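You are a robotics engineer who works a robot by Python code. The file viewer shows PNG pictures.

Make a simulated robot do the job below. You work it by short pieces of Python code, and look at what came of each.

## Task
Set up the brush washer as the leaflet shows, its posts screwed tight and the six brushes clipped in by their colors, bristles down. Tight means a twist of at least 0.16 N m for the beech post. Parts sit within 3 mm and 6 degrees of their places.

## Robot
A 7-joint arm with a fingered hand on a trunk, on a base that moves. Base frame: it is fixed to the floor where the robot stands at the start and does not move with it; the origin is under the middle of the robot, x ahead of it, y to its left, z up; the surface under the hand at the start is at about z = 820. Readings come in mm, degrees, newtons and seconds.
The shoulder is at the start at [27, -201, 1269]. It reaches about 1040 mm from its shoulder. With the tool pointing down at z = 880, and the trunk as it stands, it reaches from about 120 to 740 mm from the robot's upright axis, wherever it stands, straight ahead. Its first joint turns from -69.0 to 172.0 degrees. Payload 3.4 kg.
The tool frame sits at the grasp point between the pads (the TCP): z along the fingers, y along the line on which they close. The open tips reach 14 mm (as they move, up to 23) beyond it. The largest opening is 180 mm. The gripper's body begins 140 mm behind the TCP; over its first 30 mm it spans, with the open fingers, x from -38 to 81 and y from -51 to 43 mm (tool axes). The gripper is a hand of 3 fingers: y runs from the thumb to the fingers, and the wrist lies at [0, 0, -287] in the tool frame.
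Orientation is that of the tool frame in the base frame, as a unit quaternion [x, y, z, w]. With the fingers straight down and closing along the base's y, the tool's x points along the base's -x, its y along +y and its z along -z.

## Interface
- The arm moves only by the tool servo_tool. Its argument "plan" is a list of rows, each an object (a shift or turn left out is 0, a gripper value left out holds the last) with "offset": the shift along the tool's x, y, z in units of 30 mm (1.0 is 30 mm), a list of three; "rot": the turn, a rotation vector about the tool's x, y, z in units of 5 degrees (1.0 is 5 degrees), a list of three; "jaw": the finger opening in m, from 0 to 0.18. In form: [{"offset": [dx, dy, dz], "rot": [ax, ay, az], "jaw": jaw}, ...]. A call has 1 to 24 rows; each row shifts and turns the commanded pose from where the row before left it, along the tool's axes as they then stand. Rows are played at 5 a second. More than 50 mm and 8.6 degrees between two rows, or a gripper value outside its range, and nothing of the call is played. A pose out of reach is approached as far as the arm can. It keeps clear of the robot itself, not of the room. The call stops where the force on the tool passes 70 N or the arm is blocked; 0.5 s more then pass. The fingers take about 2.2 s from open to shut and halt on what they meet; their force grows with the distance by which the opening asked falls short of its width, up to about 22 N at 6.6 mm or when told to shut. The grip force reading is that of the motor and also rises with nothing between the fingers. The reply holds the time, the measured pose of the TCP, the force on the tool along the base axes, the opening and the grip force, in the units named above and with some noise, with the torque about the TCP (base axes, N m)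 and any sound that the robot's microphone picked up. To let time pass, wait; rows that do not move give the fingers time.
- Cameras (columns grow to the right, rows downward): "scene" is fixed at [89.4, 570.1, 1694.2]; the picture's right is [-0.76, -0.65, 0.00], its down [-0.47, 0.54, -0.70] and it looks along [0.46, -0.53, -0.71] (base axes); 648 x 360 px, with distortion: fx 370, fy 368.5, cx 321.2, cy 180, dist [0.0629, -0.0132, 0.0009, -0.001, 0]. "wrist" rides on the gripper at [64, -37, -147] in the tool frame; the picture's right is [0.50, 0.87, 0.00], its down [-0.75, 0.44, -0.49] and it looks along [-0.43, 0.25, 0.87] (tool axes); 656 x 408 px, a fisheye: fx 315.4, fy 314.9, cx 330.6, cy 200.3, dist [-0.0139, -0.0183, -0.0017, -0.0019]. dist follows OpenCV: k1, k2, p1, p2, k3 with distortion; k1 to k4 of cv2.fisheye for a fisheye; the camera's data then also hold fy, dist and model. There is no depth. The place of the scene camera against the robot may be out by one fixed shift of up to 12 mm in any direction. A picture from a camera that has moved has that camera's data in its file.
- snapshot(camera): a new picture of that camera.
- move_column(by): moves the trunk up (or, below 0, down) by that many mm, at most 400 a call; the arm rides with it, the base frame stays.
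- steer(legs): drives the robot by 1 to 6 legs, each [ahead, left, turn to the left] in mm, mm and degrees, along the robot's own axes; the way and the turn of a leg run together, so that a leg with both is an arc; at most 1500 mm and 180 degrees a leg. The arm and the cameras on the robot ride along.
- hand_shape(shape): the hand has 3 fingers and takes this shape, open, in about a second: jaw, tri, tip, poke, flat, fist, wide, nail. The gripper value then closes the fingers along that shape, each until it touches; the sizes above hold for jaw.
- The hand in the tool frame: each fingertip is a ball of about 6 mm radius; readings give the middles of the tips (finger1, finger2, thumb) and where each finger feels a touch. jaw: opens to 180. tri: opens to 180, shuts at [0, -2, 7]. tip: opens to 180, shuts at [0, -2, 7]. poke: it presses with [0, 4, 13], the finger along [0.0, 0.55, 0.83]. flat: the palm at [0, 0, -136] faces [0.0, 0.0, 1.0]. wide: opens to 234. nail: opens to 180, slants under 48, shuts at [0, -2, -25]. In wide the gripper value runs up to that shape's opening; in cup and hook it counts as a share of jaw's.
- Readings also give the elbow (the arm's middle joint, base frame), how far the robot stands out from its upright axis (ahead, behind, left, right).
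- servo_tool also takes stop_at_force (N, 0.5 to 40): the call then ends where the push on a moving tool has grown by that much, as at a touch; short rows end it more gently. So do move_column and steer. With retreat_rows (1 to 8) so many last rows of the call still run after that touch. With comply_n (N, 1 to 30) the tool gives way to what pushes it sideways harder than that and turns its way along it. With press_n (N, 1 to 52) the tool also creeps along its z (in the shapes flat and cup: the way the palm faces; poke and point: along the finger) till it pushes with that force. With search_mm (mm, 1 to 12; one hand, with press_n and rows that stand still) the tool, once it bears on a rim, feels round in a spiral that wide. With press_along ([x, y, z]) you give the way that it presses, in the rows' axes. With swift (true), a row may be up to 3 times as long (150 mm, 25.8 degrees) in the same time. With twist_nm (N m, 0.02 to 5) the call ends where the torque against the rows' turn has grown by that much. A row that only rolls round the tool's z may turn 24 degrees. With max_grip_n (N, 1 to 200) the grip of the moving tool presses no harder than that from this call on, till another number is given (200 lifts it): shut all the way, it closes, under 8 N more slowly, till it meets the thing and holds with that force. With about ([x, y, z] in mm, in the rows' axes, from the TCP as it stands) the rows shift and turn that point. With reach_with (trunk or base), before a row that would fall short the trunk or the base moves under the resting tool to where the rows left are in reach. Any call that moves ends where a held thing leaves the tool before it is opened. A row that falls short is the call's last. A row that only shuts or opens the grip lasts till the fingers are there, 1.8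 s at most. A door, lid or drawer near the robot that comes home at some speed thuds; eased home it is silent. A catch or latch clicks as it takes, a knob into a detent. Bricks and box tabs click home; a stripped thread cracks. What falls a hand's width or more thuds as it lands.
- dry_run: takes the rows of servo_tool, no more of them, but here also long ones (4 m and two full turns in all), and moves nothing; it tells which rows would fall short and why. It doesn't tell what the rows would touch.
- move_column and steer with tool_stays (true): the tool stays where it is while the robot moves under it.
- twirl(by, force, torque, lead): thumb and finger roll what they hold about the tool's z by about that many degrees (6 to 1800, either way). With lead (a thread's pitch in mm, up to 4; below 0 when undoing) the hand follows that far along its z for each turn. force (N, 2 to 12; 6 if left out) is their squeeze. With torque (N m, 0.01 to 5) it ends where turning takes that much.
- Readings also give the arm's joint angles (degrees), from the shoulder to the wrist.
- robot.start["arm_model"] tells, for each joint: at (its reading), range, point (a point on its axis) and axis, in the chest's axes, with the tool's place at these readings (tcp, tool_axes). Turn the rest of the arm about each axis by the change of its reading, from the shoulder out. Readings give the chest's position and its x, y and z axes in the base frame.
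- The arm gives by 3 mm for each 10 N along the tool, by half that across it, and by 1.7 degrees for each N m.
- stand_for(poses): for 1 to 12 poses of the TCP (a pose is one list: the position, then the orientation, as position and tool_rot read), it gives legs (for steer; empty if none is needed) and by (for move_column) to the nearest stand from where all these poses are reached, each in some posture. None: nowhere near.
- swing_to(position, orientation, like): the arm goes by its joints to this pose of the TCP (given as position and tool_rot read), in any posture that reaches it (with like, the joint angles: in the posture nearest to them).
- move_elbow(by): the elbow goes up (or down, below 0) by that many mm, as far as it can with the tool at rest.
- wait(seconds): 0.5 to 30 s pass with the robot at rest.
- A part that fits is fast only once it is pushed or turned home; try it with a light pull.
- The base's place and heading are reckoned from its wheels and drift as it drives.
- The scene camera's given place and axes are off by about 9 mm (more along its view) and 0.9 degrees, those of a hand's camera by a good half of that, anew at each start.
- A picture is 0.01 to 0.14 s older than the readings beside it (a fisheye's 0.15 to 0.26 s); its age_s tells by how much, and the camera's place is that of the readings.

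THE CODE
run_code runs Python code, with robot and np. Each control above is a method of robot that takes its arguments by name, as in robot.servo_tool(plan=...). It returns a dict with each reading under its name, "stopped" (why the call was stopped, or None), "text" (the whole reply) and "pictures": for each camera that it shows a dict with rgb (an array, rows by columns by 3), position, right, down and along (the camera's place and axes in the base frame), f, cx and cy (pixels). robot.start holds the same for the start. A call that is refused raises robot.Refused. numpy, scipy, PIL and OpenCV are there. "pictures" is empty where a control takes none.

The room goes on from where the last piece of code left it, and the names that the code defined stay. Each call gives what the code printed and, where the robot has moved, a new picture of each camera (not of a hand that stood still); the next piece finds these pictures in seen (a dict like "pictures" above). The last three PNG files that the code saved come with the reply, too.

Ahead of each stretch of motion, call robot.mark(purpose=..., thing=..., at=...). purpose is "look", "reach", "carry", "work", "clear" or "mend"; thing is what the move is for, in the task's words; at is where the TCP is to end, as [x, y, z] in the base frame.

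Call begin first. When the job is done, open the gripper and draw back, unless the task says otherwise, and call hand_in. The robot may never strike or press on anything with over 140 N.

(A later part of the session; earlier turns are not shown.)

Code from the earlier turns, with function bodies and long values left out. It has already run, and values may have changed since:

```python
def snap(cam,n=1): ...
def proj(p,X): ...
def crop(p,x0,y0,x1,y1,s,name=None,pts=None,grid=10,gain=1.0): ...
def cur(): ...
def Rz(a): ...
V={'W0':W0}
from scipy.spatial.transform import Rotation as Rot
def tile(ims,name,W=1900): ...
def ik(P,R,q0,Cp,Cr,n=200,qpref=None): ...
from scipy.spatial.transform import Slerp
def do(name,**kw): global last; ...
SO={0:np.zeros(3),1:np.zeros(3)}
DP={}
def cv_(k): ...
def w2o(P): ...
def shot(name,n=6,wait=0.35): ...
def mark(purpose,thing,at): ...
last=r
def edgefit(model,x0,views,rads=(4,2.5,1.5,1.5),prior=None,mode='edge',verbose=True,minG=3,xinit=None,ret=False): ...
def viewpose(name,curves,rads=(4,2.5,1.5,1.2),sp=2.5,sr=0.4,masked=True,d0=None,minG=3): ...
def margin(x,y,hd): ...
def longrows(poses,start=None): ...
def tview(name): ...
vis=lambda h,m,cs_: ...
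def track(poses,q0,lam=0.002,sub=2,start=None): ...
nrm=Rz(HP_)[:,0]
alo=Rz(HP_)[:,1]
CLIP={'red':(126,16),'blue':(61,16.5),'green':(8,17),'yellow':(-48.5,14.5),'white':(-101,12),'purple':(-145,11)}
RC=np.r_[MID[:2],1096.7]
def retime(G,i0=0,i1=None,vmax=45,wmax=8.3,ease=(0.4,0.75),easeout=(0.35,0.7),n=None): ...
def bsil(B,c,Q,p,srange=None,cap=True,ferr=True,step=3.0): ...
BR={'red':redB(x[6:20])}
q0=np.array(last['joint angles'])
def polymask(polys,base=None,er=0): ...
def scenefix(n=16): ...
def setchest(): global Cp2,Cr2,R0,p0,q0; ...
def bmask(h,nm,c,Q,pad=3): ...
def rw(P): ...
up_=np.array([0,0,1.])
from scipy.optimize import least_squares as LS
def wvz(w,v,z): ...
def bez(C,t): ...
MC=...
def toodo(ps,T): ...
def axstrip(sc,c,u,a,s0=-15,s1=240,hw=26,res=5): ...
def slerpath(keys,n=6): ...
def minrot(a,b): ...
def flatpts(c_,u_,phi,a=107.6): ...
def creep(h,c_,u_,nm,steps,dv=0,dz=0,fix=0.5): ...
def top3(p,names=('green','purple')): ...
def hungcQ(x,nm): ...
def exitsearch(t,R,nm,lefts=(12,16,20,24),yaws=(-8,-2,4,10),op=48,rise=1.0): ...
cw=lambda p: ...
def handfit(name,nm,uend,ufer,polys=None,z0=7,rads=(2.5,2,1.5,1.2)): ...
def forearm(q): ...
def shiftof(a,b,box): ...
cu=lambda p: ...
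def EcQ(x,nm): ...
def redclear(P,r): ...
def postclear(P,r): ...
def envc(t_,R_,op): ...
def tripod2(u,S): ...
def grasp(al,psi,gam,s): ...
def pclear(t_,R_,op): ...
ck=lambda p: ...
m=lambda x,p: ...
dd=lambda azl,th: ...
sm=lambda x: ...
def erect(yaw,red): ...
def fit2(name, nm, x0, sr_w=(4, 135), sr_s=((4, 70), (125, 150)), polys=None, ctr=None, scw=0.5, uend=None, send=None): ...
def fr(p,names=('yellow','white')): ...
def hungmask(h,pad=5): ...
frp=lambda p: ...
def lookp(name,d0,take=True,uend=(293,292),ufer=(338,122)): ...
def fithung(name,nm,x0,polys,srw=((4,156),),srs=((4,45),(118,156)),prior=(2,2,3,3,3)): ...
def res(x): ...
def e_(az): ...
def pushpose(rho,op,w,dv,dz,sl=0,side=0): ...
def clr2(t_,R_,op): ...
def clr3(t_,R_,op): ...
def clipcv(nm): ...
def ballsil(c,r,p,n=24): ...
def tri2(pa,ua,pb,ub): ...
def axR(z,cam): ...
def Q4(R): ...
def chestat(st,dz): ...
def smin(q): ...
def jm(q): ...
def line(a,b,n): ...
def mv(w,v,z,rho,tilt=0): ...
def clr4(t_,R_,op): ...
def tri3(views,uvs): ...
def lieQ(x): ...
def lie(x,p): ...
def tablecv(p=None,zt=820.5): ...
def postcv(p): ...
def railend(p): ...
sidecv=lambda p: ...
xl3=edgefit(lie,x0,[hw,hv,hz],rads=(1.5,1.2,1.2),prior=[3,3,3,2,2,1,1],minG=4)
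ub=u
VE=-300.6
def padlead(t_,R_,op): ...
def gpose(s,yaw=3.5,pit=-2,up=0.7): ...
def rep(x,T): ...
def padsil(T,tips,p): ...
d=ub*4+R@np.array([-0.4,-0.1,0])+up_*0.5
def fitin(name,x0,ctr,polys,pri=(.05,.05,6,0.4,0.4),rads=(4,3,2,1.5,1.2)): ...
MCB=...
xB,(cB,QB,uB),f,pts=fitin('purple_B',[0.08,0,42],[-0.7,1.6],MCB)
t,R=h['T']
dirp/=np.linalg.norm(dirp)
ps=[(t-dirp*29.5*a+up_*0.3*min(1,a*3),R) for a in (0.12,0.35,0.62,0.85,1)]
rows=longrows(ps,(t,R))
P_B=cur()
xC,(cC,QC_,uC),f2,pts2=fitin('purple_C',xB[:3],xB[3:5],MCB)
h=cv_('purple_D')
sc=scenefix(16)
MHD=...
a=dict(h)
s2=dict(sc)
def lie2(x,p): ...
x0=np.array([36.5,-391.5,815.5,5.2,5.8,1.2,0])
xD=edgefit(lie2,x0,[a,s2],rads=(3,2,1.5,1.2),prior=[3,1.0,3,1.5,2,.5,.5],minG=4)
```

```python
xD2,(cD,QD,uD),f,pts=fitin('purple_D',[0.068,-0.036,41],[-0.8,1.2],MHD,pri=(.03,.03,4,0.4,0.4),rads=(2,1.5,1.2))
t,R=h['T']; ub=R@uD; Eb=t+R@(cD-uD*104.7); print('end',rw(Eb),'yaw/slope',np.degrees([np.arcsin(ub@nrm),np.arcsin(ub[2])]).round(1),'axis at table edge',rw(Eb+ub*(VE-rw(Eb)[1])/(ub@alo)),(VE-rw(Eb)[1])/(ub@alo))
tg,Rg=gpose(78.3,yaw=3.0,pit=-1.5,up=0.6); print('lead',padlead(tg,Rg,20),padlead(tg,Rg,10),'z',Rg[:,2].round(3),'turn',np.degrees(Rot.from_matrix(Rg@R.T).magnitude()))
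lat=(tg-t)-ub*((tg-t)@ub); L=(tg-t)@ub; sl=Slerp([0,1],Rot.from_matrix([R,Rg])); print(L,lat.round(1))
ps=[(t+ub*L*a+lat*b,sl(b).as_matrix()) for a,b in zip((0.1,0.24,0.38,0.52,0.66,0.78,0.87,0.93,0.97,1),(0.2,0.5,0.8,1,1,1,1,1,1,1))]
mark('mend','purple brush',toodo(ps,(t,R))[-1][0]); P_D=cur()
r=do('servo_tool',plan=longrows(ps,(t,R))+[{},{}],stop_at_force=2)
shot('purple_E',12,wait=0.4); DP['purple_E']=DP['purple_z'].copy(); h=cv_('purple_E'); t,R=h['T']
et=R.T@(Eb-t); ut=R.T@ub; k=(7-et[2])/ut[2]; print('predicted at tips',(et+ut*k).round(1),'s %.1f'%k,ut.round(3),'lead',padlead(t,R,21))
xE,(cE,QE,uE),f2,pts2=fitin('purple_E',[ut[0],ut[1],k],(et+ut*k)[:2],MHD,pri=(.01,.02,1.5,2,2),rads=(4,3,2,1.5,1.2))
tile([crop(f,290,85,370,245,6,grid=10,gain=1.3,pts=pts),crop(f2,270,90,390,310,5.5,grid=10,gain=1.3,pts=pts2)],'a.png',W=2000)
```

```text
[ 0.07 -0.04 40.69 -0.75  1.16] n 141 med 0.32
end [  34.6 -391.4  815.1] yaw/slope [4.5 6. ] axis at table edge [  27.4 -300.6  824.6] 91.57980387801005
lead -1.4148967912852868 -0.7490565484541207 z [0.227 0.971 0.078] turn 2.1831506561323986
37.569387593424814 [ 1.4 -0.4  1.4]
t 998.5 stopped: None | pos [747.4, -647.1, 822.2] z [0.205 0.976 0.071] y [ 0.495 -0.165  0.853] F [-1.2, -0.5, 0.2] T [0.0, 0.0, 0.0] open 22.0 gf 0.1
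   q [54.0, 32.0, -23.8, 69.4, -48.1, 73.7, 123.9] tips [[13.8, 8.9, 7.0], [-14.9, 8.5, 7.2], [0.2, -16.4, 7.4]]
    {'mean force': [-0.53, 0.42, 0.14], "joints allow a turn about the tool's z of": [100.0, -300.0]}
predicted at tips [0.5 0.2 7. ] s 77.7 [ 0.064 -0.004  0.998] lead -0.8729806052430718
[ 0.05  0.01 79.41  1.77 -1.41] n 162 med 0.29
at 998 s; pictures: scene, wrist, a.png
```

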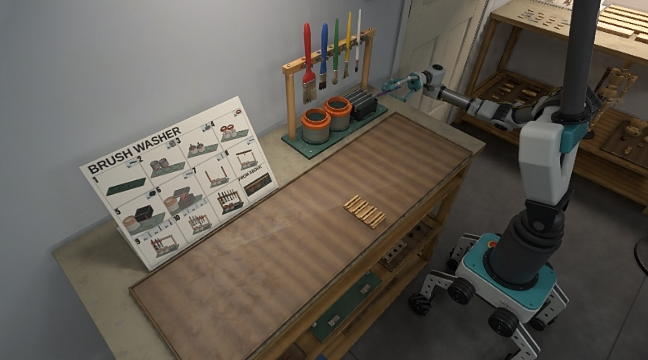

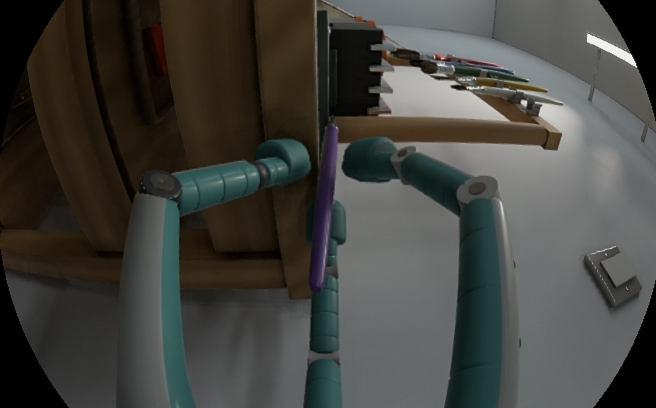

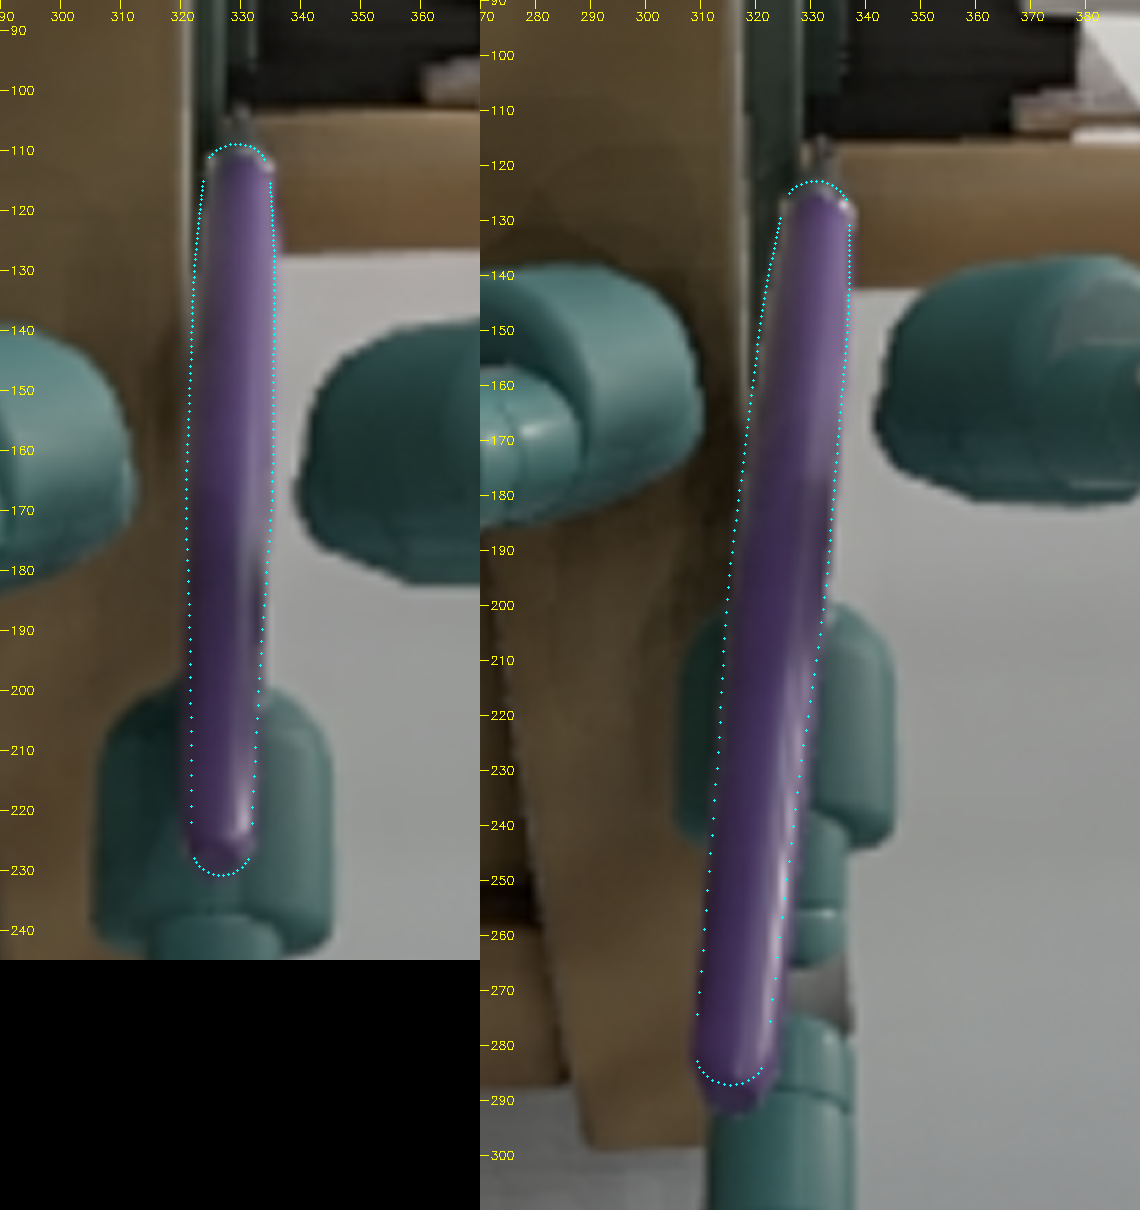

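```python
r=do('servo_tool',plan=[{'jaw':0.016},{'jaw':0.0},{},{}],max_grip_n=7)
shot('purple_F',14,wait=0.4); DP['purple_F']=DP['purple_z'].copy(); h=cv_('purple_F'); t,R=h['T']
def circ3(tp):
    tp=np.array(tp)[:,:2]; s=LS(lambda x:np.linalg.norm(tp-x[:2],axis=1)-x[2],[0,0,10]).x; return s
cc=circ3(last['fingertips']); print('tips circle',cc.round(1),'touch circle',circ3([q for q in last['touch']]).round(1) if all(q is not None for q in last['touch']) else last['touch'])
MCF=[[(260,156),(278,141),(312,141),(324,160),(322,180),(272,198),(192,222),(196,408),(112,408),(122,260),(150,178),(185,170),(258,162)],[(329,160),(344,140),(382,138),(402,150),(478,176),(502,230),(518,408),(436,408),(446,212),(384,190),(330,186)]]
xF,(cF,QF,uF),f,pts=fitin('purple_F',[0.062,0.0,79],cc[:2],MCF,pri=(.03,.03,3,0.4,0.4),rads=(3,2,1.5,1.2))
tile([crop(f,270,100,390,310,6,grid=10,gain=1.3,pts=pts)],'a.png',W=2000)
```

```text
t 999.6 stopped: None | pos [747.3, -647.4, 822.4] z [0.207 0.976 0.073] y [ 0.495 -0.168  0.852] F [-0.2, -0.1, 0.6] T [0.02, 0.01, -0.01] open 12.4 gf 6.9
   q [54.0, 32.0, -23.8, 69.4, -48.1, 73.7, 123.9] tips [[6.9, 3.9, 5.8], [-8.1, 3.8, 6.2], [-0.2, -9.2, 6.0]]
    {'mean force': [-0.2, 0.04, 0.4], 'touch': [[3.1, 1.9, 6.0], [-3.1, 2.2, 5.9], [-1.3, -5.2, 6.3]], "joints allow a turn about the tool's z of": [100.0, -300.0]}
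tips circle [-0.6 -0.5  8.7] touch circle [-0.1 -1.   4.4]
[ 0.07  0.03 77.83 -0.43 -1.02] n 119 med 0.31
at 1000 s; pictures: scene, wrist, a.png
```

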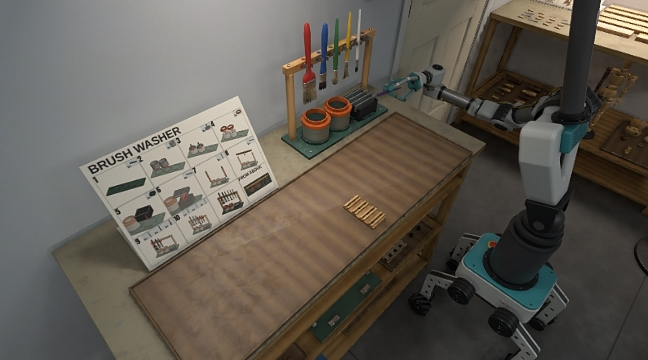

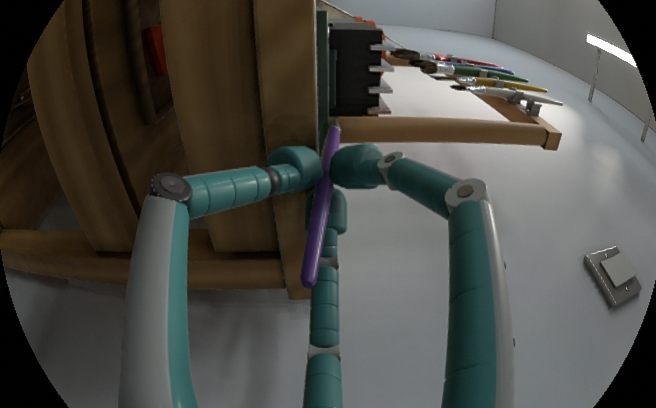

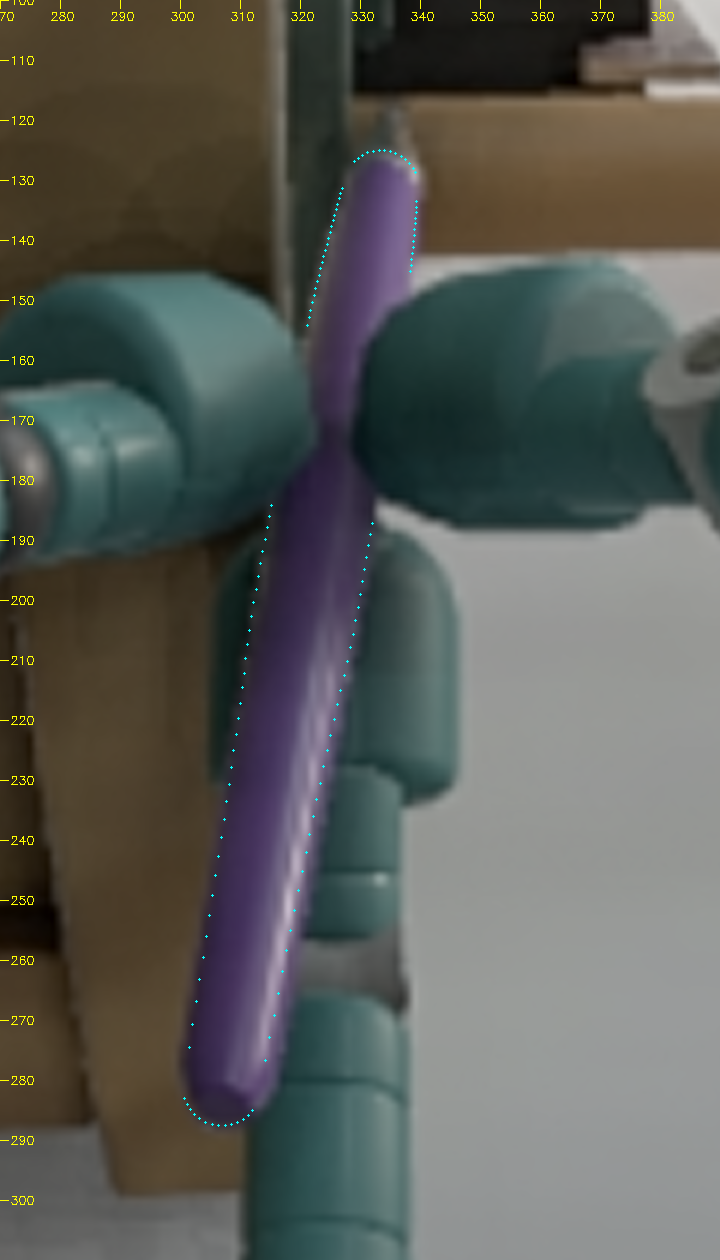

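```python
c_=cF-2*uF; u_=uF; print(c_.round(1),u_.round(3))
def seatR(u_,rho=0):
    Rn=axR(-up_,-nrm)@Rz(-rho); return minrot(Rn@u_,-up_)@Rn
def seatpose(c_,u_,w,dv,up,rho=0):
    R_=seatR(u_,rho); return wvz(w,CLIP['purple'][0]+dv,RC[2]+up)-R_@c_,R_
for rho in (0,8,16): print(rho,envc(*seatpose(c_,u_,22,0,0,rho),10),envc(*seatpose(c_,u_,22,0,0,rho),28))
st6=np.array(last['robot x, y, heading'])
for left,ah in ((240,15),(280,15),(320,15)):
    st=np.r_[st6[:2]+Rz(st6[2])[:2,:2]@[ah,left],st6[2]]
    for dz in (0,60):
        Cp2,Cr2=chestat(st,dz); ts,Rs=seatpose(c_,u_,22,0,0,6); ts=w2o(ts)
        q,e,el=ik(ts-nrm*55,Rs,np.array([94,45,-55,65,-115,105,135.]),Cp2,Cr2); Qq,e2=track(line((ts-nrm*55,Rs),(ts,Rs),3)+line((ts,Rs),(ts+up_*105,Rs),4),q,start=(ts-nrm*55,Rs))
        print(left,dz,'m %.0f'%margin(*st),q.round(0),'seat',Qq[3].round(0),'top',Qq[-1].round(0),'%.4f %.4f'%(e,e2))
setchest()
```

```text
[ 1.3 -0.2 31.8] [0.068 0.034 0.997]
0 {'blue': 131.2, 'rail': 2.1, 'green': 87.9, 'yellow': 37.5, 'white': 8.1, 'red': 196.8, 'ring': 210.0, 'post': 33.9} {'blue': 128.4, 'rail': 2.4, 'green': 85.3, 'yellow': 36.0, 'white': 5.5, 'red': 193.9, 'ring': 205.9, 'post': 34.0}
8 {'blue': 137.8, 'rail': 2.1, 'green': 95.1, 'yellow': 46.1, 'white': 11.7, 'red': 203.1, 'ring': 210.5, 'post': 32.6} {'blue': 135.5, 'rail': 2.4, 'green': 93.1, 'yellow': 45.3, 'white': 10.5, 'red': 200.7, 'ring': 206.7, 'post': 32.1}
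16 {'blue': 145.4, 'rail': 2.1, 'green': 103.2, 'yellow': 55.1, 'white': 15.5, 'red': 210.4, 'ring': 211.2, 'post': 31.4} {'blue': 143.6, 'rail': 2.4, 'green': 101.8, 'yellow': 54.9, 'white': 14.9, 'red': 208.5, 'ring': 207.7, 'post': 30.3}
240 0 m 24 [  96.   25.  -72.   57. -102.  108.  146.] seat [  99.   16.  -74.   36. -105.  105.  134.] top [ 109.    8.  -74.   17. -107.  110.  124.] 0.0000 0.0014
240 60 m 24 [  86.   25.  -61.   61. -113.  109.  146.] seat [  90.   17.  -62.   41. -116.  105.  136.] top [ 100.   13.  -62.   31. -117.  111.  130.] 0.0003 0.0014
280 0 m 25 [  96.   29.  -72.   58. -102.  109.  143.] seat [  99.   20.  -73.   37. -106.  105.  132.] top [ 109.   12.  -74.   19. -107.  111.  122.] 0.0000 0.0013
280 60 m 25 [  85.   29.  -61.   62. -113.  109.  143.] seat [  89.   21.  -62.   43. -116.  105.  133.] top [ 100.   17.  -62.   33. -117.  111.  128.] 0.0001 0.0014
320 0 m 26 [  96.   33.  -72.   58. -102.  108.  139.] seat [  99.   23.  -73.   38. -106.  105.  128.] top [ 109.   15.  -74.   20. -108.  111.  119.] 0.0005 0.0013
320 60 m 26 [  85.   33.  -61.   62. -112.  109.  139.] seat [  89.   25.  -62.   43. -116.  105.  130.] top [ 100.   20.  -62.   33. -117.  111.  125.] 0.0001 0.0014
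at 1000 s; pictures: none, as the robot has not moved
```

```python
t,R=h['T']; dS=Rz(st6[2])@np.array([15,280,0.]); tS,RS=seatpose(c_,u_,72,-6,3,10); tg=tS-dS-up_*260; print(rw(tg),np.degrees(Rot.from_matrix(RS@R.T).magnitude()))
ua=R@u_; tt=np.linspace(0,1,160); sl=Slerp([0,1],Rot.from_matrix([R,RS]))
def sst(x): x=np.clip(x,0,1); return x*x*(3-2*x)
PPc=np.array([bez([t,t-ua*70+up_*22,tg+nrm*12+up_*18,tg],s) for s in tt]); fr_=np.interp(tt,[0,0.14,0.3,0.45,1],[0,0,0.07,0.22,1]); fr_=np.convolve(np.r_[np.zeros(8),fr_,fr_[-1]+(fr_[-1]-fr_[-2])*np.arange(1,9)],np.ones(17)/17,'valid'); fr_=np.clip(fr_/fr_[-1],0,1)
G=(PPc,sl(fr_).as_matrix()); ps=retime(G,vmax=20,wmax=7,ease=(0.3,0.6,0.85),easeout=(0.3,0.6,0.85))
def brushclear(t_,R_):
    s=np.arange(85,206,4.); P=t_+(c_+np.outer(s-102.7,u_))@R_.T; r=np.interp(s,[0,160,186,205],[5,5,3.5,2]); q=np.array([[-(p-RC)@nrm,(p-RC)@alo,p[2]] for p in P])
    def edge(v0,z0): e=np.stack([v0-q[:,1],q[:,2]-z0],1); return (np.linalg.norm(np.maximum(e,0),axis=1)+np.minimum(e.max(1),0)-r).min()
    return round(edge(VE,820.0),1),round(edge(-209.5,830.7),1),round(postclear(P,r).min(),1)
print(brushclear(t,R))
for a,b in ps: print(rw(a),brushclear(a,b),round(padlead(a,b,10),1))
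setchest(); Qq,e=track(toodo(ps,(t,R)),q0); print(Qq[::4].round(0),Qq[-1].round(0),e)
rows=longrows(ps,(t,R)); print(robot.dry_run(plan=rows)['text'])
```

```text
[  76.4 -430.8  871.5] 98.91738239260448
(np.float64(-1.1), np.float64(2.4), np.float64(1.9))
[  29.8 -327.2  823.5] (np.float64(0.7), np.float64(4.4), np.float64(4.6)) 5.7
[  31.4 -338.4  826.4] (np.float64(5.1), np.float64(9.7), np.float64(13.0)) 16.9
[  34.2 -353.7  831.6] (np.float64(11.3), np.float64(16.8), np.float64(27.1)) 32.7
[  38.6 -370.9  839.4] (np.float64(15.6), np.float64(28.5), np.float64(44.1)) 51.1
[  42.8 -383.5  846.4] (np.float64(13.0), np.float64(39.0), np.float64(58.4)) 66.2
[  46.4 -392.6  852. ] (np.float64(3.2), np.float64(49.9), np.float64(70.9)) 78.0
[  49.6 -399.6  856.6] (np.float64(-7.3), np.float64(60.8), np.float64(84.1)) 87.0
[  52.4 -405.1  860.4] (np.float64(-18.1), np.float64(72.1), np.float64(98.1)) 91.8
[  55.2 -410.   863.9] (np.float64(-6.7), np.float64(84.4), np.float64(113.5)) 96.1
[  57.9 -414.4  867.1] (np.float64(6.7), np.float64(97.8), np.float64(129.8)) 100.0
[  60.7 -418.3  869.8] (np.float64(21.1), np.float64(112.2), np.float64(146.7)) 103.3
[  63.4 -421.7  872.1] (np.float64(36.3), np.float64(127.4), np.float64(164.0)) 106.2
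[  66.  -424.5  873.8] (np.float64(52.1), np.float64(143.2), np.float64(181.4)) 108.5
[  68.5 -426.9  874.8] (np.float64(68.4), np.float64(159.5), np.float64(198.5)) 110.3
[  70.8 -428.7  875.1] (np.float64(84.9), np.float64(176.0), np.float64(213.4)) 111.6
[  73.  -429.9  874.6] (np.float64(101.4), np.float64(192.5), np.float64(225.8)) 112.3
[  74.8 -430.6  873.4] (np.float64(115.3), np.float64(206.4), np.float64(234.5)) 112.5
[  75.9 -430.8  872.2] (np.float64(123.5), np.float64(214.6), np.float64(239.0)) 111.7
[  76.4 -430.8  871.5] (np.float64(126.7), np.float64(217.8), np.float64(240.7)) 111.0
[[ 54.  32. -24.  69. -48.  74. 124.]
 [ 57.  38. -24.  69. -48.  79. 126.]
 [ 73.  48. -33.  72. -63.  87. 136.]
 [ 91.  47. -44.  74. -80.  99. 143.]
 [104.  41. -56.  78. -95. 112. 147.]] [ 109.   38.  -64.   79. -100.  115.  148.] 0.018107936597578294
every row is in reach
fingertips at the last pose, as now bent (base frame): [[689.0, -747.0, 865.0], [703.0, -753.0, 866.0], [690.0, -762.0, 866.0]]
at 1000 s; pictures: scene, wrist
```

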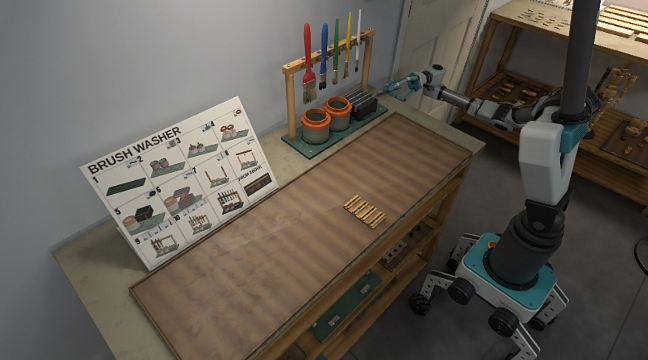

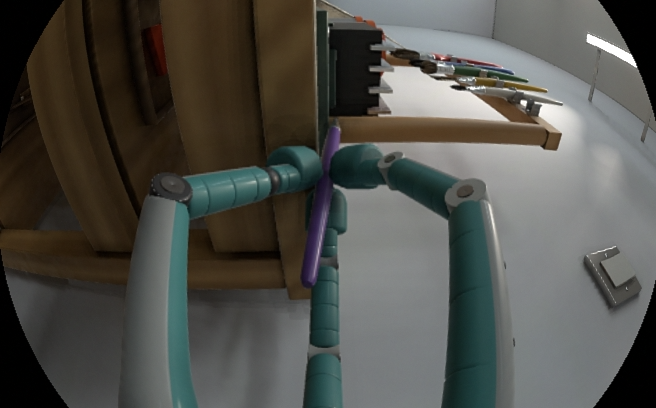

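```python
tg=wvz(82,-456,874)
PPc=np.array([bez([t,t-ua*75+up_*20,tg+nrm*22+up_*8,tg],s) for s in tt]); fr_=np.interp(tt,[0,0.2,0.42,0.58,0.72,1],[0,0,0.06,0.16,0.34,0.8]); fr_=np.convolve(np.r_[np.zeros(8),fr_,fr_[-1]+(fr_[-1]-fr_[-2])*np.arange(1,9)],np.ones(17)/17,'valid')
G=(PPc,sl(fr_).as_matrix()); ps=retime(G,vmax=22,wmax=7,ease=(0.3,0.6,0.85),easeout=(0.3,0.6,0.85))
fine_=slerpath([(t,R)]+ps,3)
for a,b in ps: print(rw(a),[float(x) for x in brushclear(a,b)])
print('min table',min(brushclear(a,b)[0] for a,b in fine_[6:]))
setchest(); Qq,e=track(toodo(ps,(t,R)),q0); print(Qq[-1].round(0),e)
rows=longrows(ps,(t,R)); print(len(rows),robot.dry_run(plan=rows)['text'])
```

```text
[  29.9 -327.6  823.3] [0.5, 4.3, 4.8]
[  31.3 -339.7  825.6] [4.4, 9.2, 14.0]
[  33.9 -356.4  829.9] [11.0, 19.7, 29.4]
[  37.8 -375.6  836.4] [18.1, 36.3, 48.1]
[  42.5 -394.1  844. ] [23.5, 53.1, 66.9]
[  48.2 -411.6  852.3] [25.5, 68.8, 85.4]
[  53.7 -425.3  859.5] [19.5, 81.9, 101.8]
[  57.6 -433.1  863.8] [9.3, 91.8, 113.8]
[  60.8 -438.8  867. ] [10.8, 101.9, 125.3]
[  63.9 -443.3  869.5] [21.4, 112.5, 138.1]
[  66.6 -446.8  871.4] [32.6, 123.7, 151.8]
[  69.3 -449.7  872.9] [44.5, 135.6, 166.5]
[  72. -452.  874.] [57.3, 148.4, 181.9]
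[  74.6 -453.8  874.7] [70.8, 161.9, 197.7]
[  77.3 -455.1  874.9] [84.7, 175.8, 213.7]
[  79.6 -455.8  874.6] [96.8, 187.9, 227.3]
[  81.2 -456.   874.3] [105.4, 196.5, 236.2]
[  82. -456.  874.] [109.8, 200.9, 240.2]
min table 6.7
[ 99.  47. -50.  79. -91. 110. 145.] 0.00149296693161791
18 every row is in reach
fingertips at the last pose, as now bent (base frame): [[682.0, -770.0, 870.0], [696.0, -777.0, 869.0], [683.0, -784.0, 866.0]]
at 1000 s; pictures: scene, wrist
```

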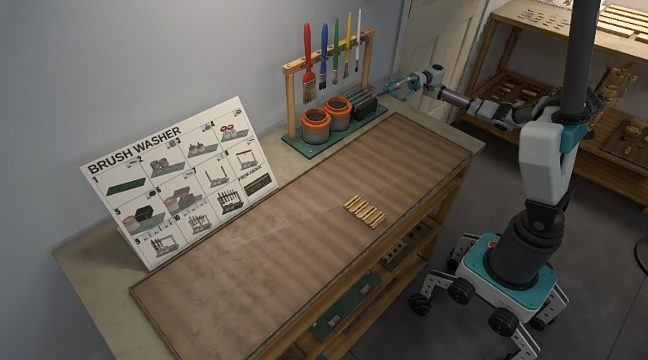

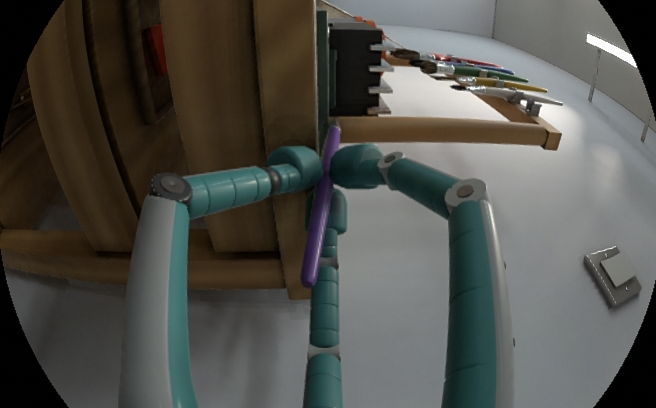

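```python
fr_=np.interp(tt,[0,0.22,0.45,0.62,0.76,1],[0,0,0.05,0.13,0.3,0.8]); fr_=np.convolve(np.r_[np.zeros(8),fr_,fr_[-1]+(fr_[-1]-fr_[-2])*np.arange(1,9)],np.ones(17)/17,'valid')
ps=retime((PPc,sl(fr_).as_matrix()),vmax=22,wmax=7,ease=(0.3,0.6,0.85),easeout=(0.3,0.6,0.85))
mn=min(brushclear(a,b)[0] for a,b in slerpath([(t,R)]+ps,3)[7:]); print(mn,len(ps))
assert mn>9
mark('mend','purple brush',toodo(ps,(t,R))[-1][0])
r=do('servo_tool',plan=longrows(ps,(t,R)))
shot('purple_G',12,wait=0.5); DP['purple_G']=DP['purple_z'].copy(); h=cv_('purple_G')
cc=circ3(last['fingertips']); xG,(cG,QG_,uG),f,pts=fitin('purple_G',xF[:3],cc[:2]+[0.2,-0.5],MCF,pri=(.03,.03,3,0.4,0.4),rads=(4,3,2,1.5,1.2))
tile([crop(f,270,100,390,310,5,grid=10,gain=1.3,pts=pts)],'a.png',W=2000)
```

```text
9.3 18
t 1003.7 stopped: None | pos [685.9, -779.7, 876.1] z [ 0.053  0.279 -0.959] y [0.447 0.852 0.272] F [-0.4, -0.4, 0.2] T [0.02, 0.01, 0.0] open 12.4 gf 6.8
   q [105.9, 49.2, -61.2, 78.8, -84.5, 104.9, 145.2] tips [[6.9, 3.9, 5.8], [-8.1, 3.8, 6.2], [-0.2, -9.2, 6.0]]
    {'touch': [[3.4, 1.5, 5.5], [-3.6, 2.5, 5.7], [-0.9, -5.0, 6.4]], "joints allow a turn about the tool's z of": [30.0, -310.0]}
[ 0.05  0.02 78.1  -0.39 -1.11] n 104 med 0.29
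at 1004 s; pictures: scene, wrist, a.png
```

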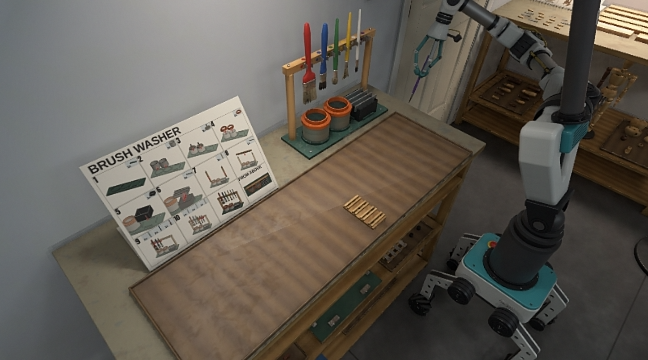

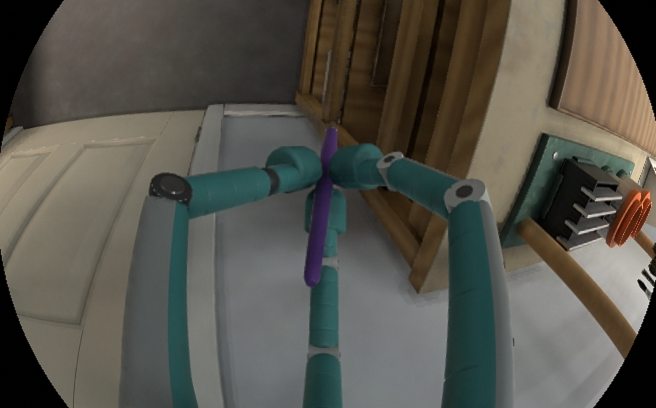

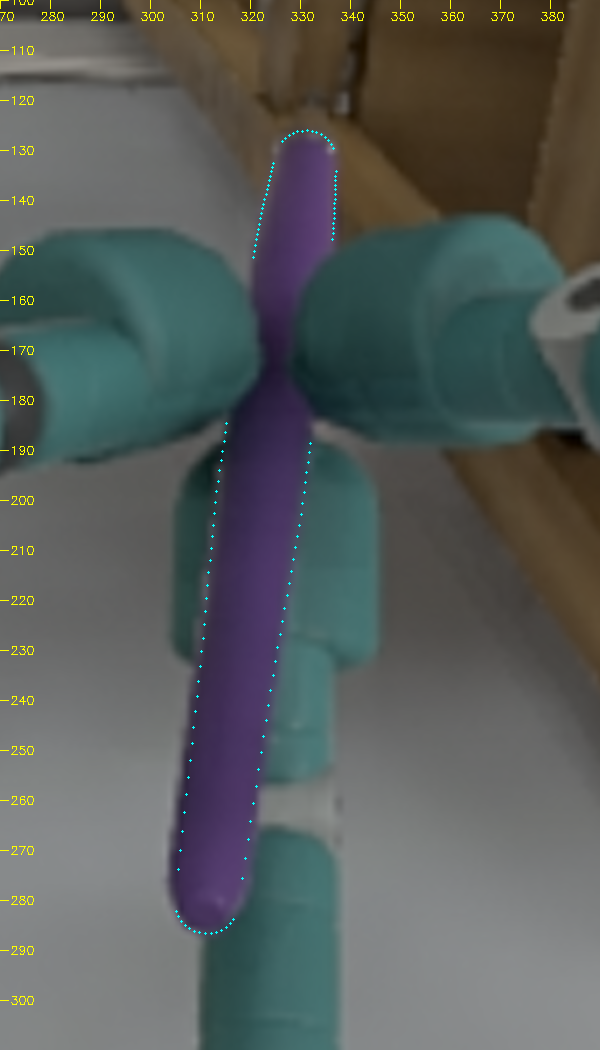

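```python
mark('mend','purple brush',cur()[0]+up_*257)
r=do('move_column',by=257); print(r['chest position'],r['trunk travel left (down, up)'])
if r['stopped'] is None and r['position'][2]>1115 and r['opening']>8:
    mark('mend','purple brush',cur()[0]+Rz(-3.4)@np.array([15,290,0.]))
    r=do('steer',legs=[[15,290,0]]); print(r['robot x, y, heading'])
    NOW=7; SO[7]=SO[6].copy()
    shot('purple_H',14,wait=0.6); sc=scenefix(); sc['position']=np.array(V['green_a']['sc']['position']); V['purple_H']['sc']=sc; h=cv_('purple_H')
    tile([crop(h,120,0,656,400,3,grid=20,gain=1.2,pts=np.vstack([proj(h,c) for c in frp(h)]))],'a.png')
```

```text
t 1007.5 stopped: None | pos [685.5, -779.4, 1130.5] z [ 0.054  0.28  -0.958] y [0.443 0.854 0.274] F [-0.6, 0.5, -1.2] T [-0.01, -0.04, 0.01] open 13.6 gf 7.1
   q [92.2, 37.8, -66.0, 54.7, -88.9, 103.1, 132.0] tips [[6.8, 4.9, 5.0], [-7.0, 4.3, 5.5], [-0.2, -9.2, 6.0]]
    {'touch': [[3.9, 1.7, 6.2], [-4.1, 2.0, 6.4], [-1.2, -4.9, 6.2]]}
[37.1, -520.0, 1263.2] [-371.0, 172.0]
t 1010.2 stopped: None | pos [719.8, -483.4, 1132.0] z [ 0.044  0.278 -0.959] y [0.433 0.86  0.27 ] F [-0.1, -1.3, -0.2] T [0.0, -0.01, 0.02] open 13.7 gf 6.9
   q [92.4, 37.4, -66.1, 54.1, -88.9, 103.5, 132.0] tips [[6.8, 4.9, 5.0], [-6.7, 3.6, 4.6], [-0.2, -9.2, 6.0]]
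    {'touch': [[4.2, 2.0, 4.5], [-4.1, 2.5, 5.3], [-0.6, -4.7, 4.6]]}
[53.9, -226.4, -2.5]
scene shift [ 0.47 -1.43]
at 1010 s; pictures: scene, wrist, a.png
```

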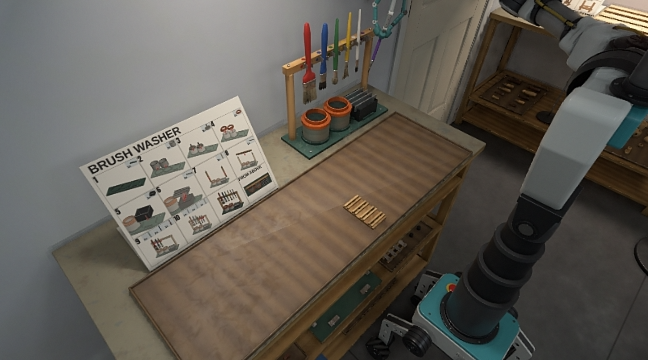

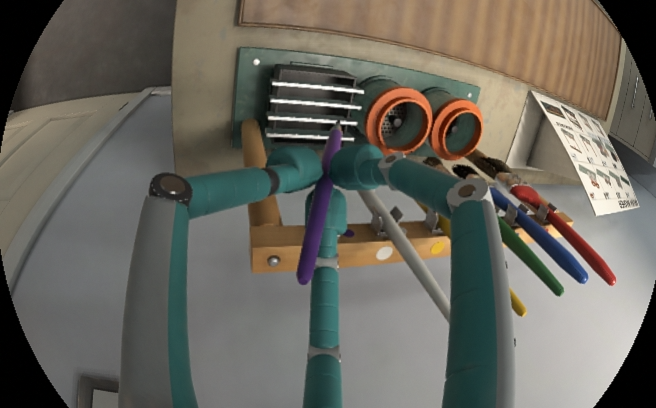

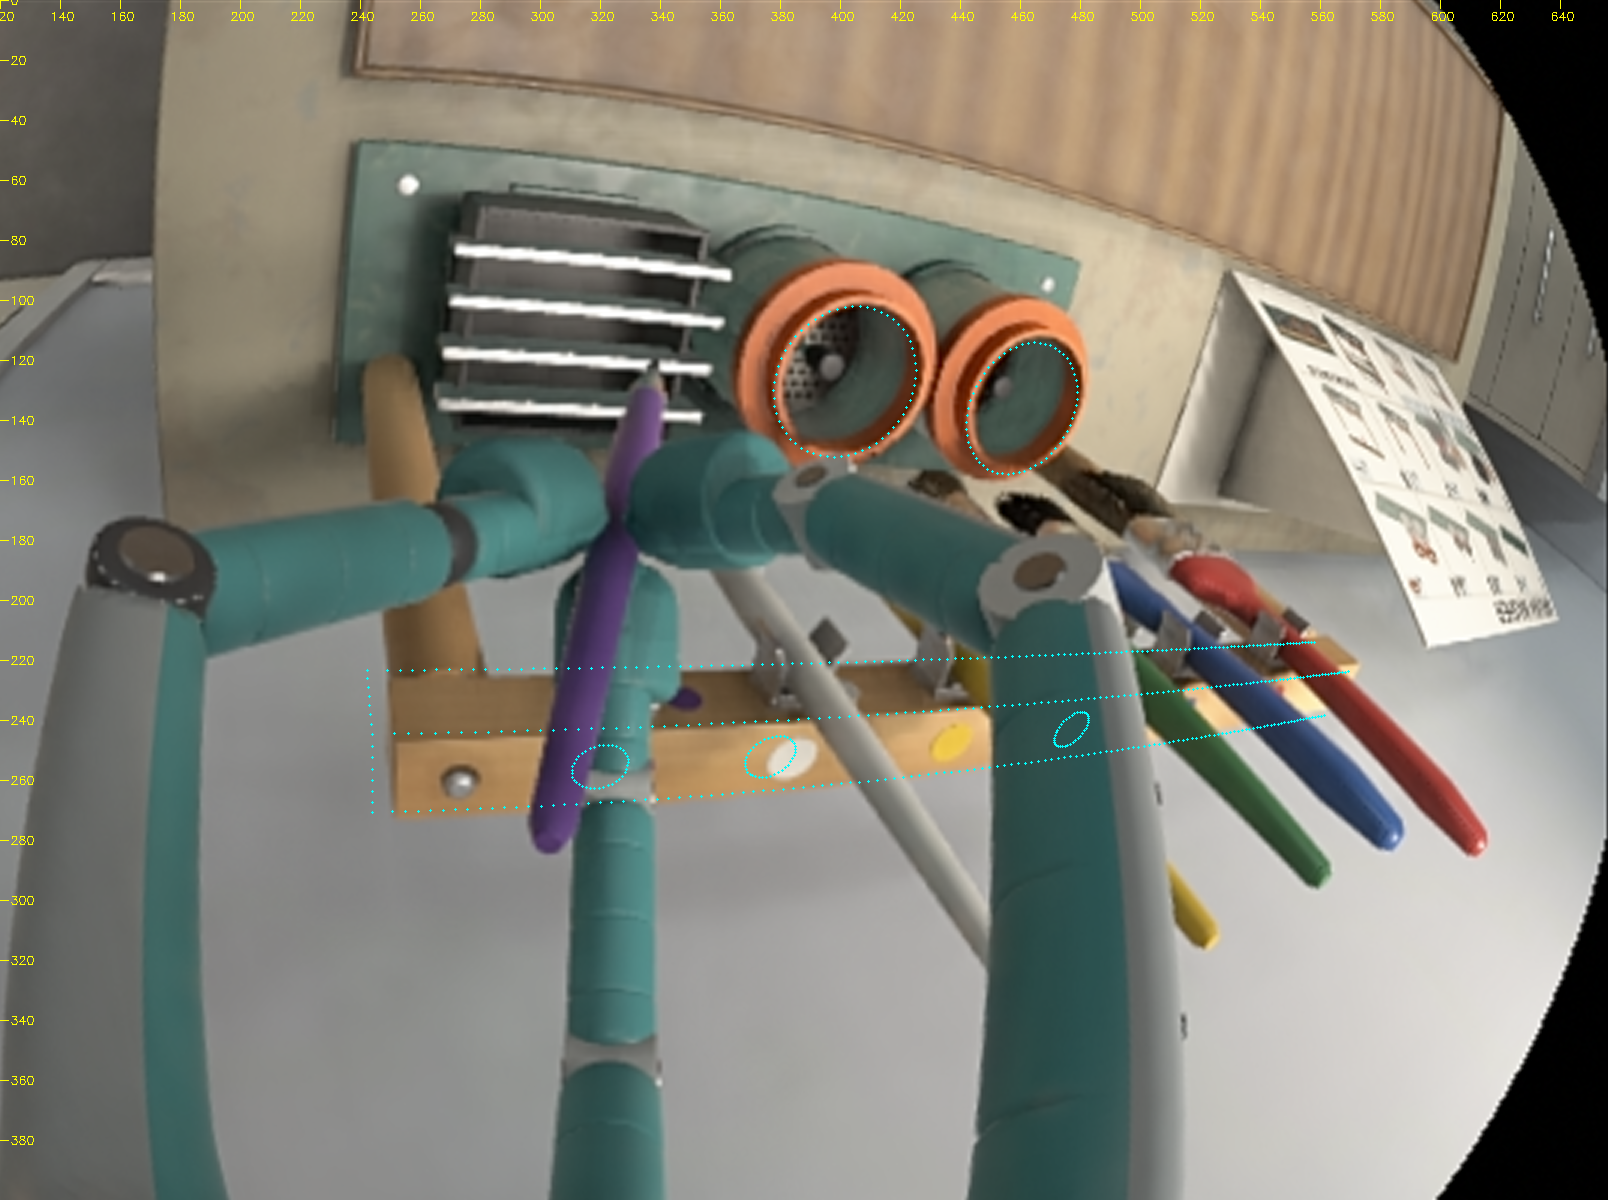

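```python
def look2(name,x0,d0,take=True,big=False):
    if take:
        shot(name,14,wait=0.4); sc=scenefix(); sc['position']=np.array(V['green_a']['sc']['position']); V[name]['sc']=sc
    sc=V[name]['sc']; rd=V[name]['rd']; cc=circ3(rd['fingertips']); tc=circ3(rd['touch']) if all(q is not None for q in rd.get('touch',[None])) else cc
    ctr=(cc[:2]*2+tc[:2])/3; print('tips circle',cc.round(1),'touch',tc.round(1))
    x,(c,Q,u),f,pts=fitin(name,x0,ctr,MCF,pri=(.03,.03,3,0.4,0.4),rads=(4,3,2,1.5,1.2)); c_=c-2*u
    DP[name]=np.array(d0,float); h=cv_(name); t,R=h['T']
    V[name]['mask']=polymask(MC+bmask(h,'purple',t+R@c,R@Q,pad=4)+hungmask(h,6 if big else 3))
    h=viewpose(name,frp,rads=((8,6) if big else ())+(4,3,2,1.5,1.2),sp=8 if big else 5,sr=0.8 if big else 0.6,minG=5,d0=d0); t,R=h['T']; uW=R@u; cW=t+R@c_
    print('clip pt w,v,up',(rw(cW)-[0,CLIP['purple'][0],RC[2]]).round(1),'top toward me/left',np.degrees([uW@nrm,-uW@alo]).round(1),'TCP',(rw(t)-[0,CLIP['purple'][0],RC[2]]).round(1))
    tile([crop(h,230,80,540,320,4.2,grid=20,gain=1.3,pts=np.vstack([pts,vis(h,V[name]['mask'],frp(h))])),crop(sc,340,0,400,90,8,grid=10,gain=1.4),axstrip(sc,cW,uW,102.7)],'a.png'); return h,c_,u,x
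h,c_,u_,xH=look2('purple_H',[0.08,0.04,77],[0,-5,0,0,0,0],take=False,big=True)
```

```text
tips circle [ 0.5 -0.8  8.5] touch [-0.1  0.   4.7]
[ 0.1   0.05 76.34  0.35 -1.35] n 101 med 0.42
purple_H pose corr [-0.54 -4.84 -2.44  0.52 -0.26 -0.64]
clip pt w,v,up [71.6 -7.8  1.1] top toward me/left [ -2.8 -21.1] TCP [ 69.7 -18.4  32.6]
at 1010 s; pictures: a.png
```

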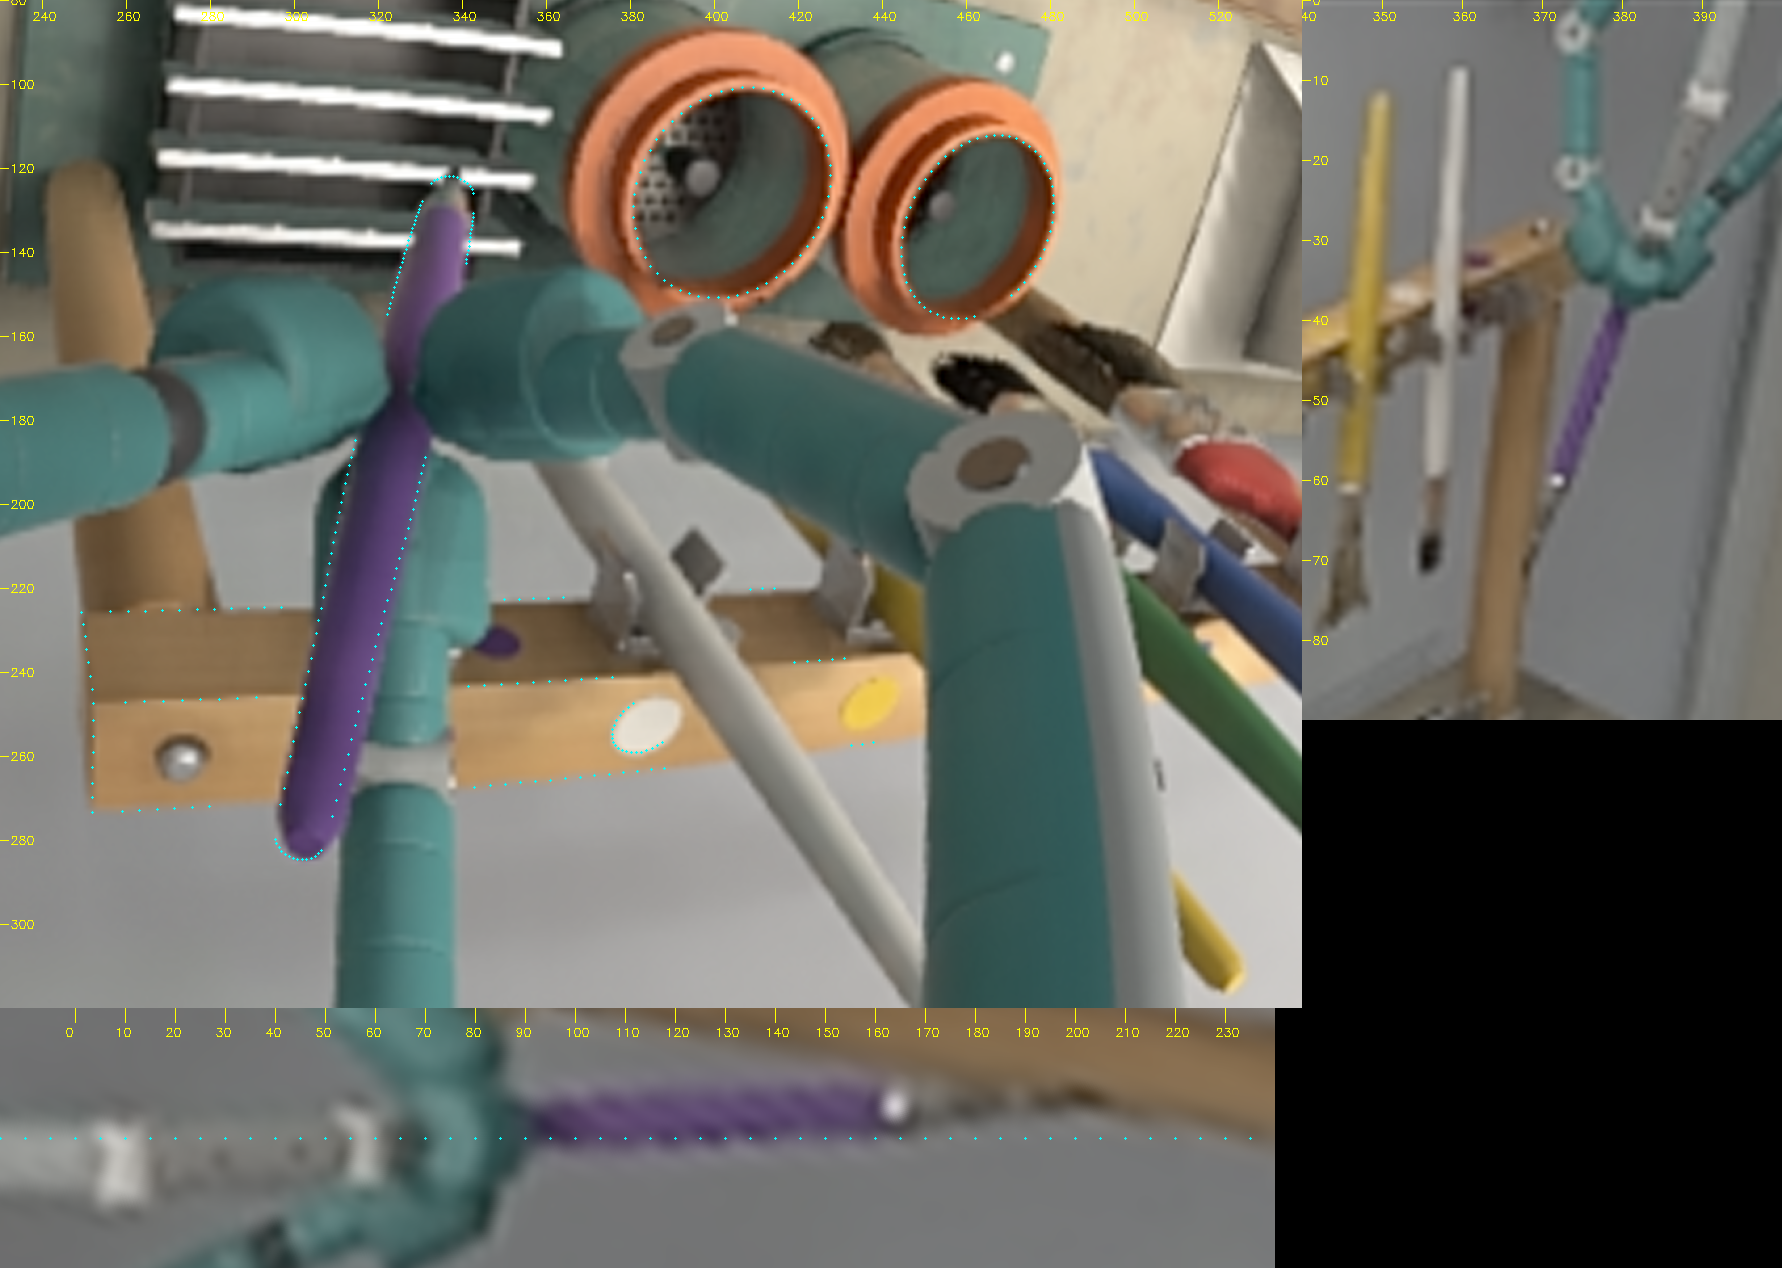

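```python
for k in ('white_x','white_z','yellow_B','purple_q','purple_r','purple_s','purple_F','purple_G','purple_H'):
    rd=V[k]['rd']; print(k,rd['opening'],rd['gripper_force'],rd['fingertips'],circ3(rd['fingertips']).round(1),circ3(rd['touch']).round(1))
def fitin2(name,uend,ufer,ctr,s0=77):
    f=tview(name)
    def res(x):
        u=np.array([x[0],x[1],1.]); u/=np.linalg.norm(u); o=np.r_[x[3:5],7.]; cam=f['position']; side=cam-o-u*((cam-o)@u); side/=np.linalg.norm(side)
        return np.r_[(proj(f,np.array([o+u*(2.1-x[2]),o+u*(160.5-x[2])+side*4.7]))-[uend,ufer]).ravel(),(x[3:5]-ctr)*3]
    x=LS(res,[0.05,0.05,s0,*ctr]).x; print('seed',x.round(3))
    return fitin(name,x[:3],ctr,MCF,pri=(.008,.008,2,0.4,0.4),rads=(1.5,1.2,1.2))
x,(c,Q,u),f,pts=fitin2('purple_H',(303.3,277.5),(337,129),np.array([0.3,-0.6]))
print(u.round(3)); tile([crop(f,285,110,365,295,7,grid=10,gain=1.3),crop(f,285,110,365,295,7,grid=10,gain=1.3,pts=pts)],'a.png')
```

```text
white_x 9.1 6.4 [[7.5, 4.0, 6.6], [-8.1, 5.7, 6.7], [0.3, -8.4, 5.5]] [-0.8  0.5  9. ] [-0.7 -0.2  5.1]
white_z 9.2 6.9 [[7.5, 4.0, 6.6], [-9.5, 4.5, 7.0], [0.3, -8.4, 5.5]] [-1.1  0.7  9.2] [-0.4  1.1  5.2]
yellow_B 10.3 4.9 [[11.2, 6.7, 7.3], [-7.1, 3.8, 5.8], [0.1, -9.5, 7.6]] [ 2.8  0.6 10.4] [2.6 0.4 6. ]
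purple_q 9.8 4.9 [[8.1, 4.3, 5.8], [-6.5, 3.8, 5.9], [-0.5, -9.8, 6.8]] [ 1.  -1.   8.9] [-0.6 -1.3  5. ]
purple_r 9.9 4.1 [[8.1, 4.3, 5.8], [-6.5, 3.8, 5.9], [-0.5, -9.8, 6.8]] [ 1.  -1.   8.9] [ 0.4 -2.   5.1]
purple_s 10.1 6.4 [[6.1, 4.0, 5.4], [-8.6, 3.0, 6.2], [0.0, -10.3, 5.3]] [-0.9 -1.5  8.9] [-0.5 -1.5  4.5]
purple_F 12.4 6.9 [[6.9, 3.9, 5.8], [-8.1, 3.8, 6.2], [-0.2, -9.2, 6.0]] [-0.6 -0.5  8.7] [-0.1 -1.   4.4]
purple_G 12.4 6.8 [[6.9, 3.9, 5.8], [-8.1, 3.8, 6.2], [-0.2, -9.2, 6.0]] [-0.6 -0.5  8.7] [-0.5 -0.6  4.4]
purple_H 13.7 6.9 [[6.8, 4.9, 5.0], [-6.7, 3.6, 4.6], [-0.2, -9.2, 6.0]] [ 0.5 -0.8  8.5] [-0.1  0.   4.7]
seed [ 0.045  0.069 79.383  0.265 -0.707]
[ 0.04  0.07 79.92  0.23 -0.89] n 85 med 0.43
[0.041 0.066 0.997]
at 1010 s; pictures: a.png
```

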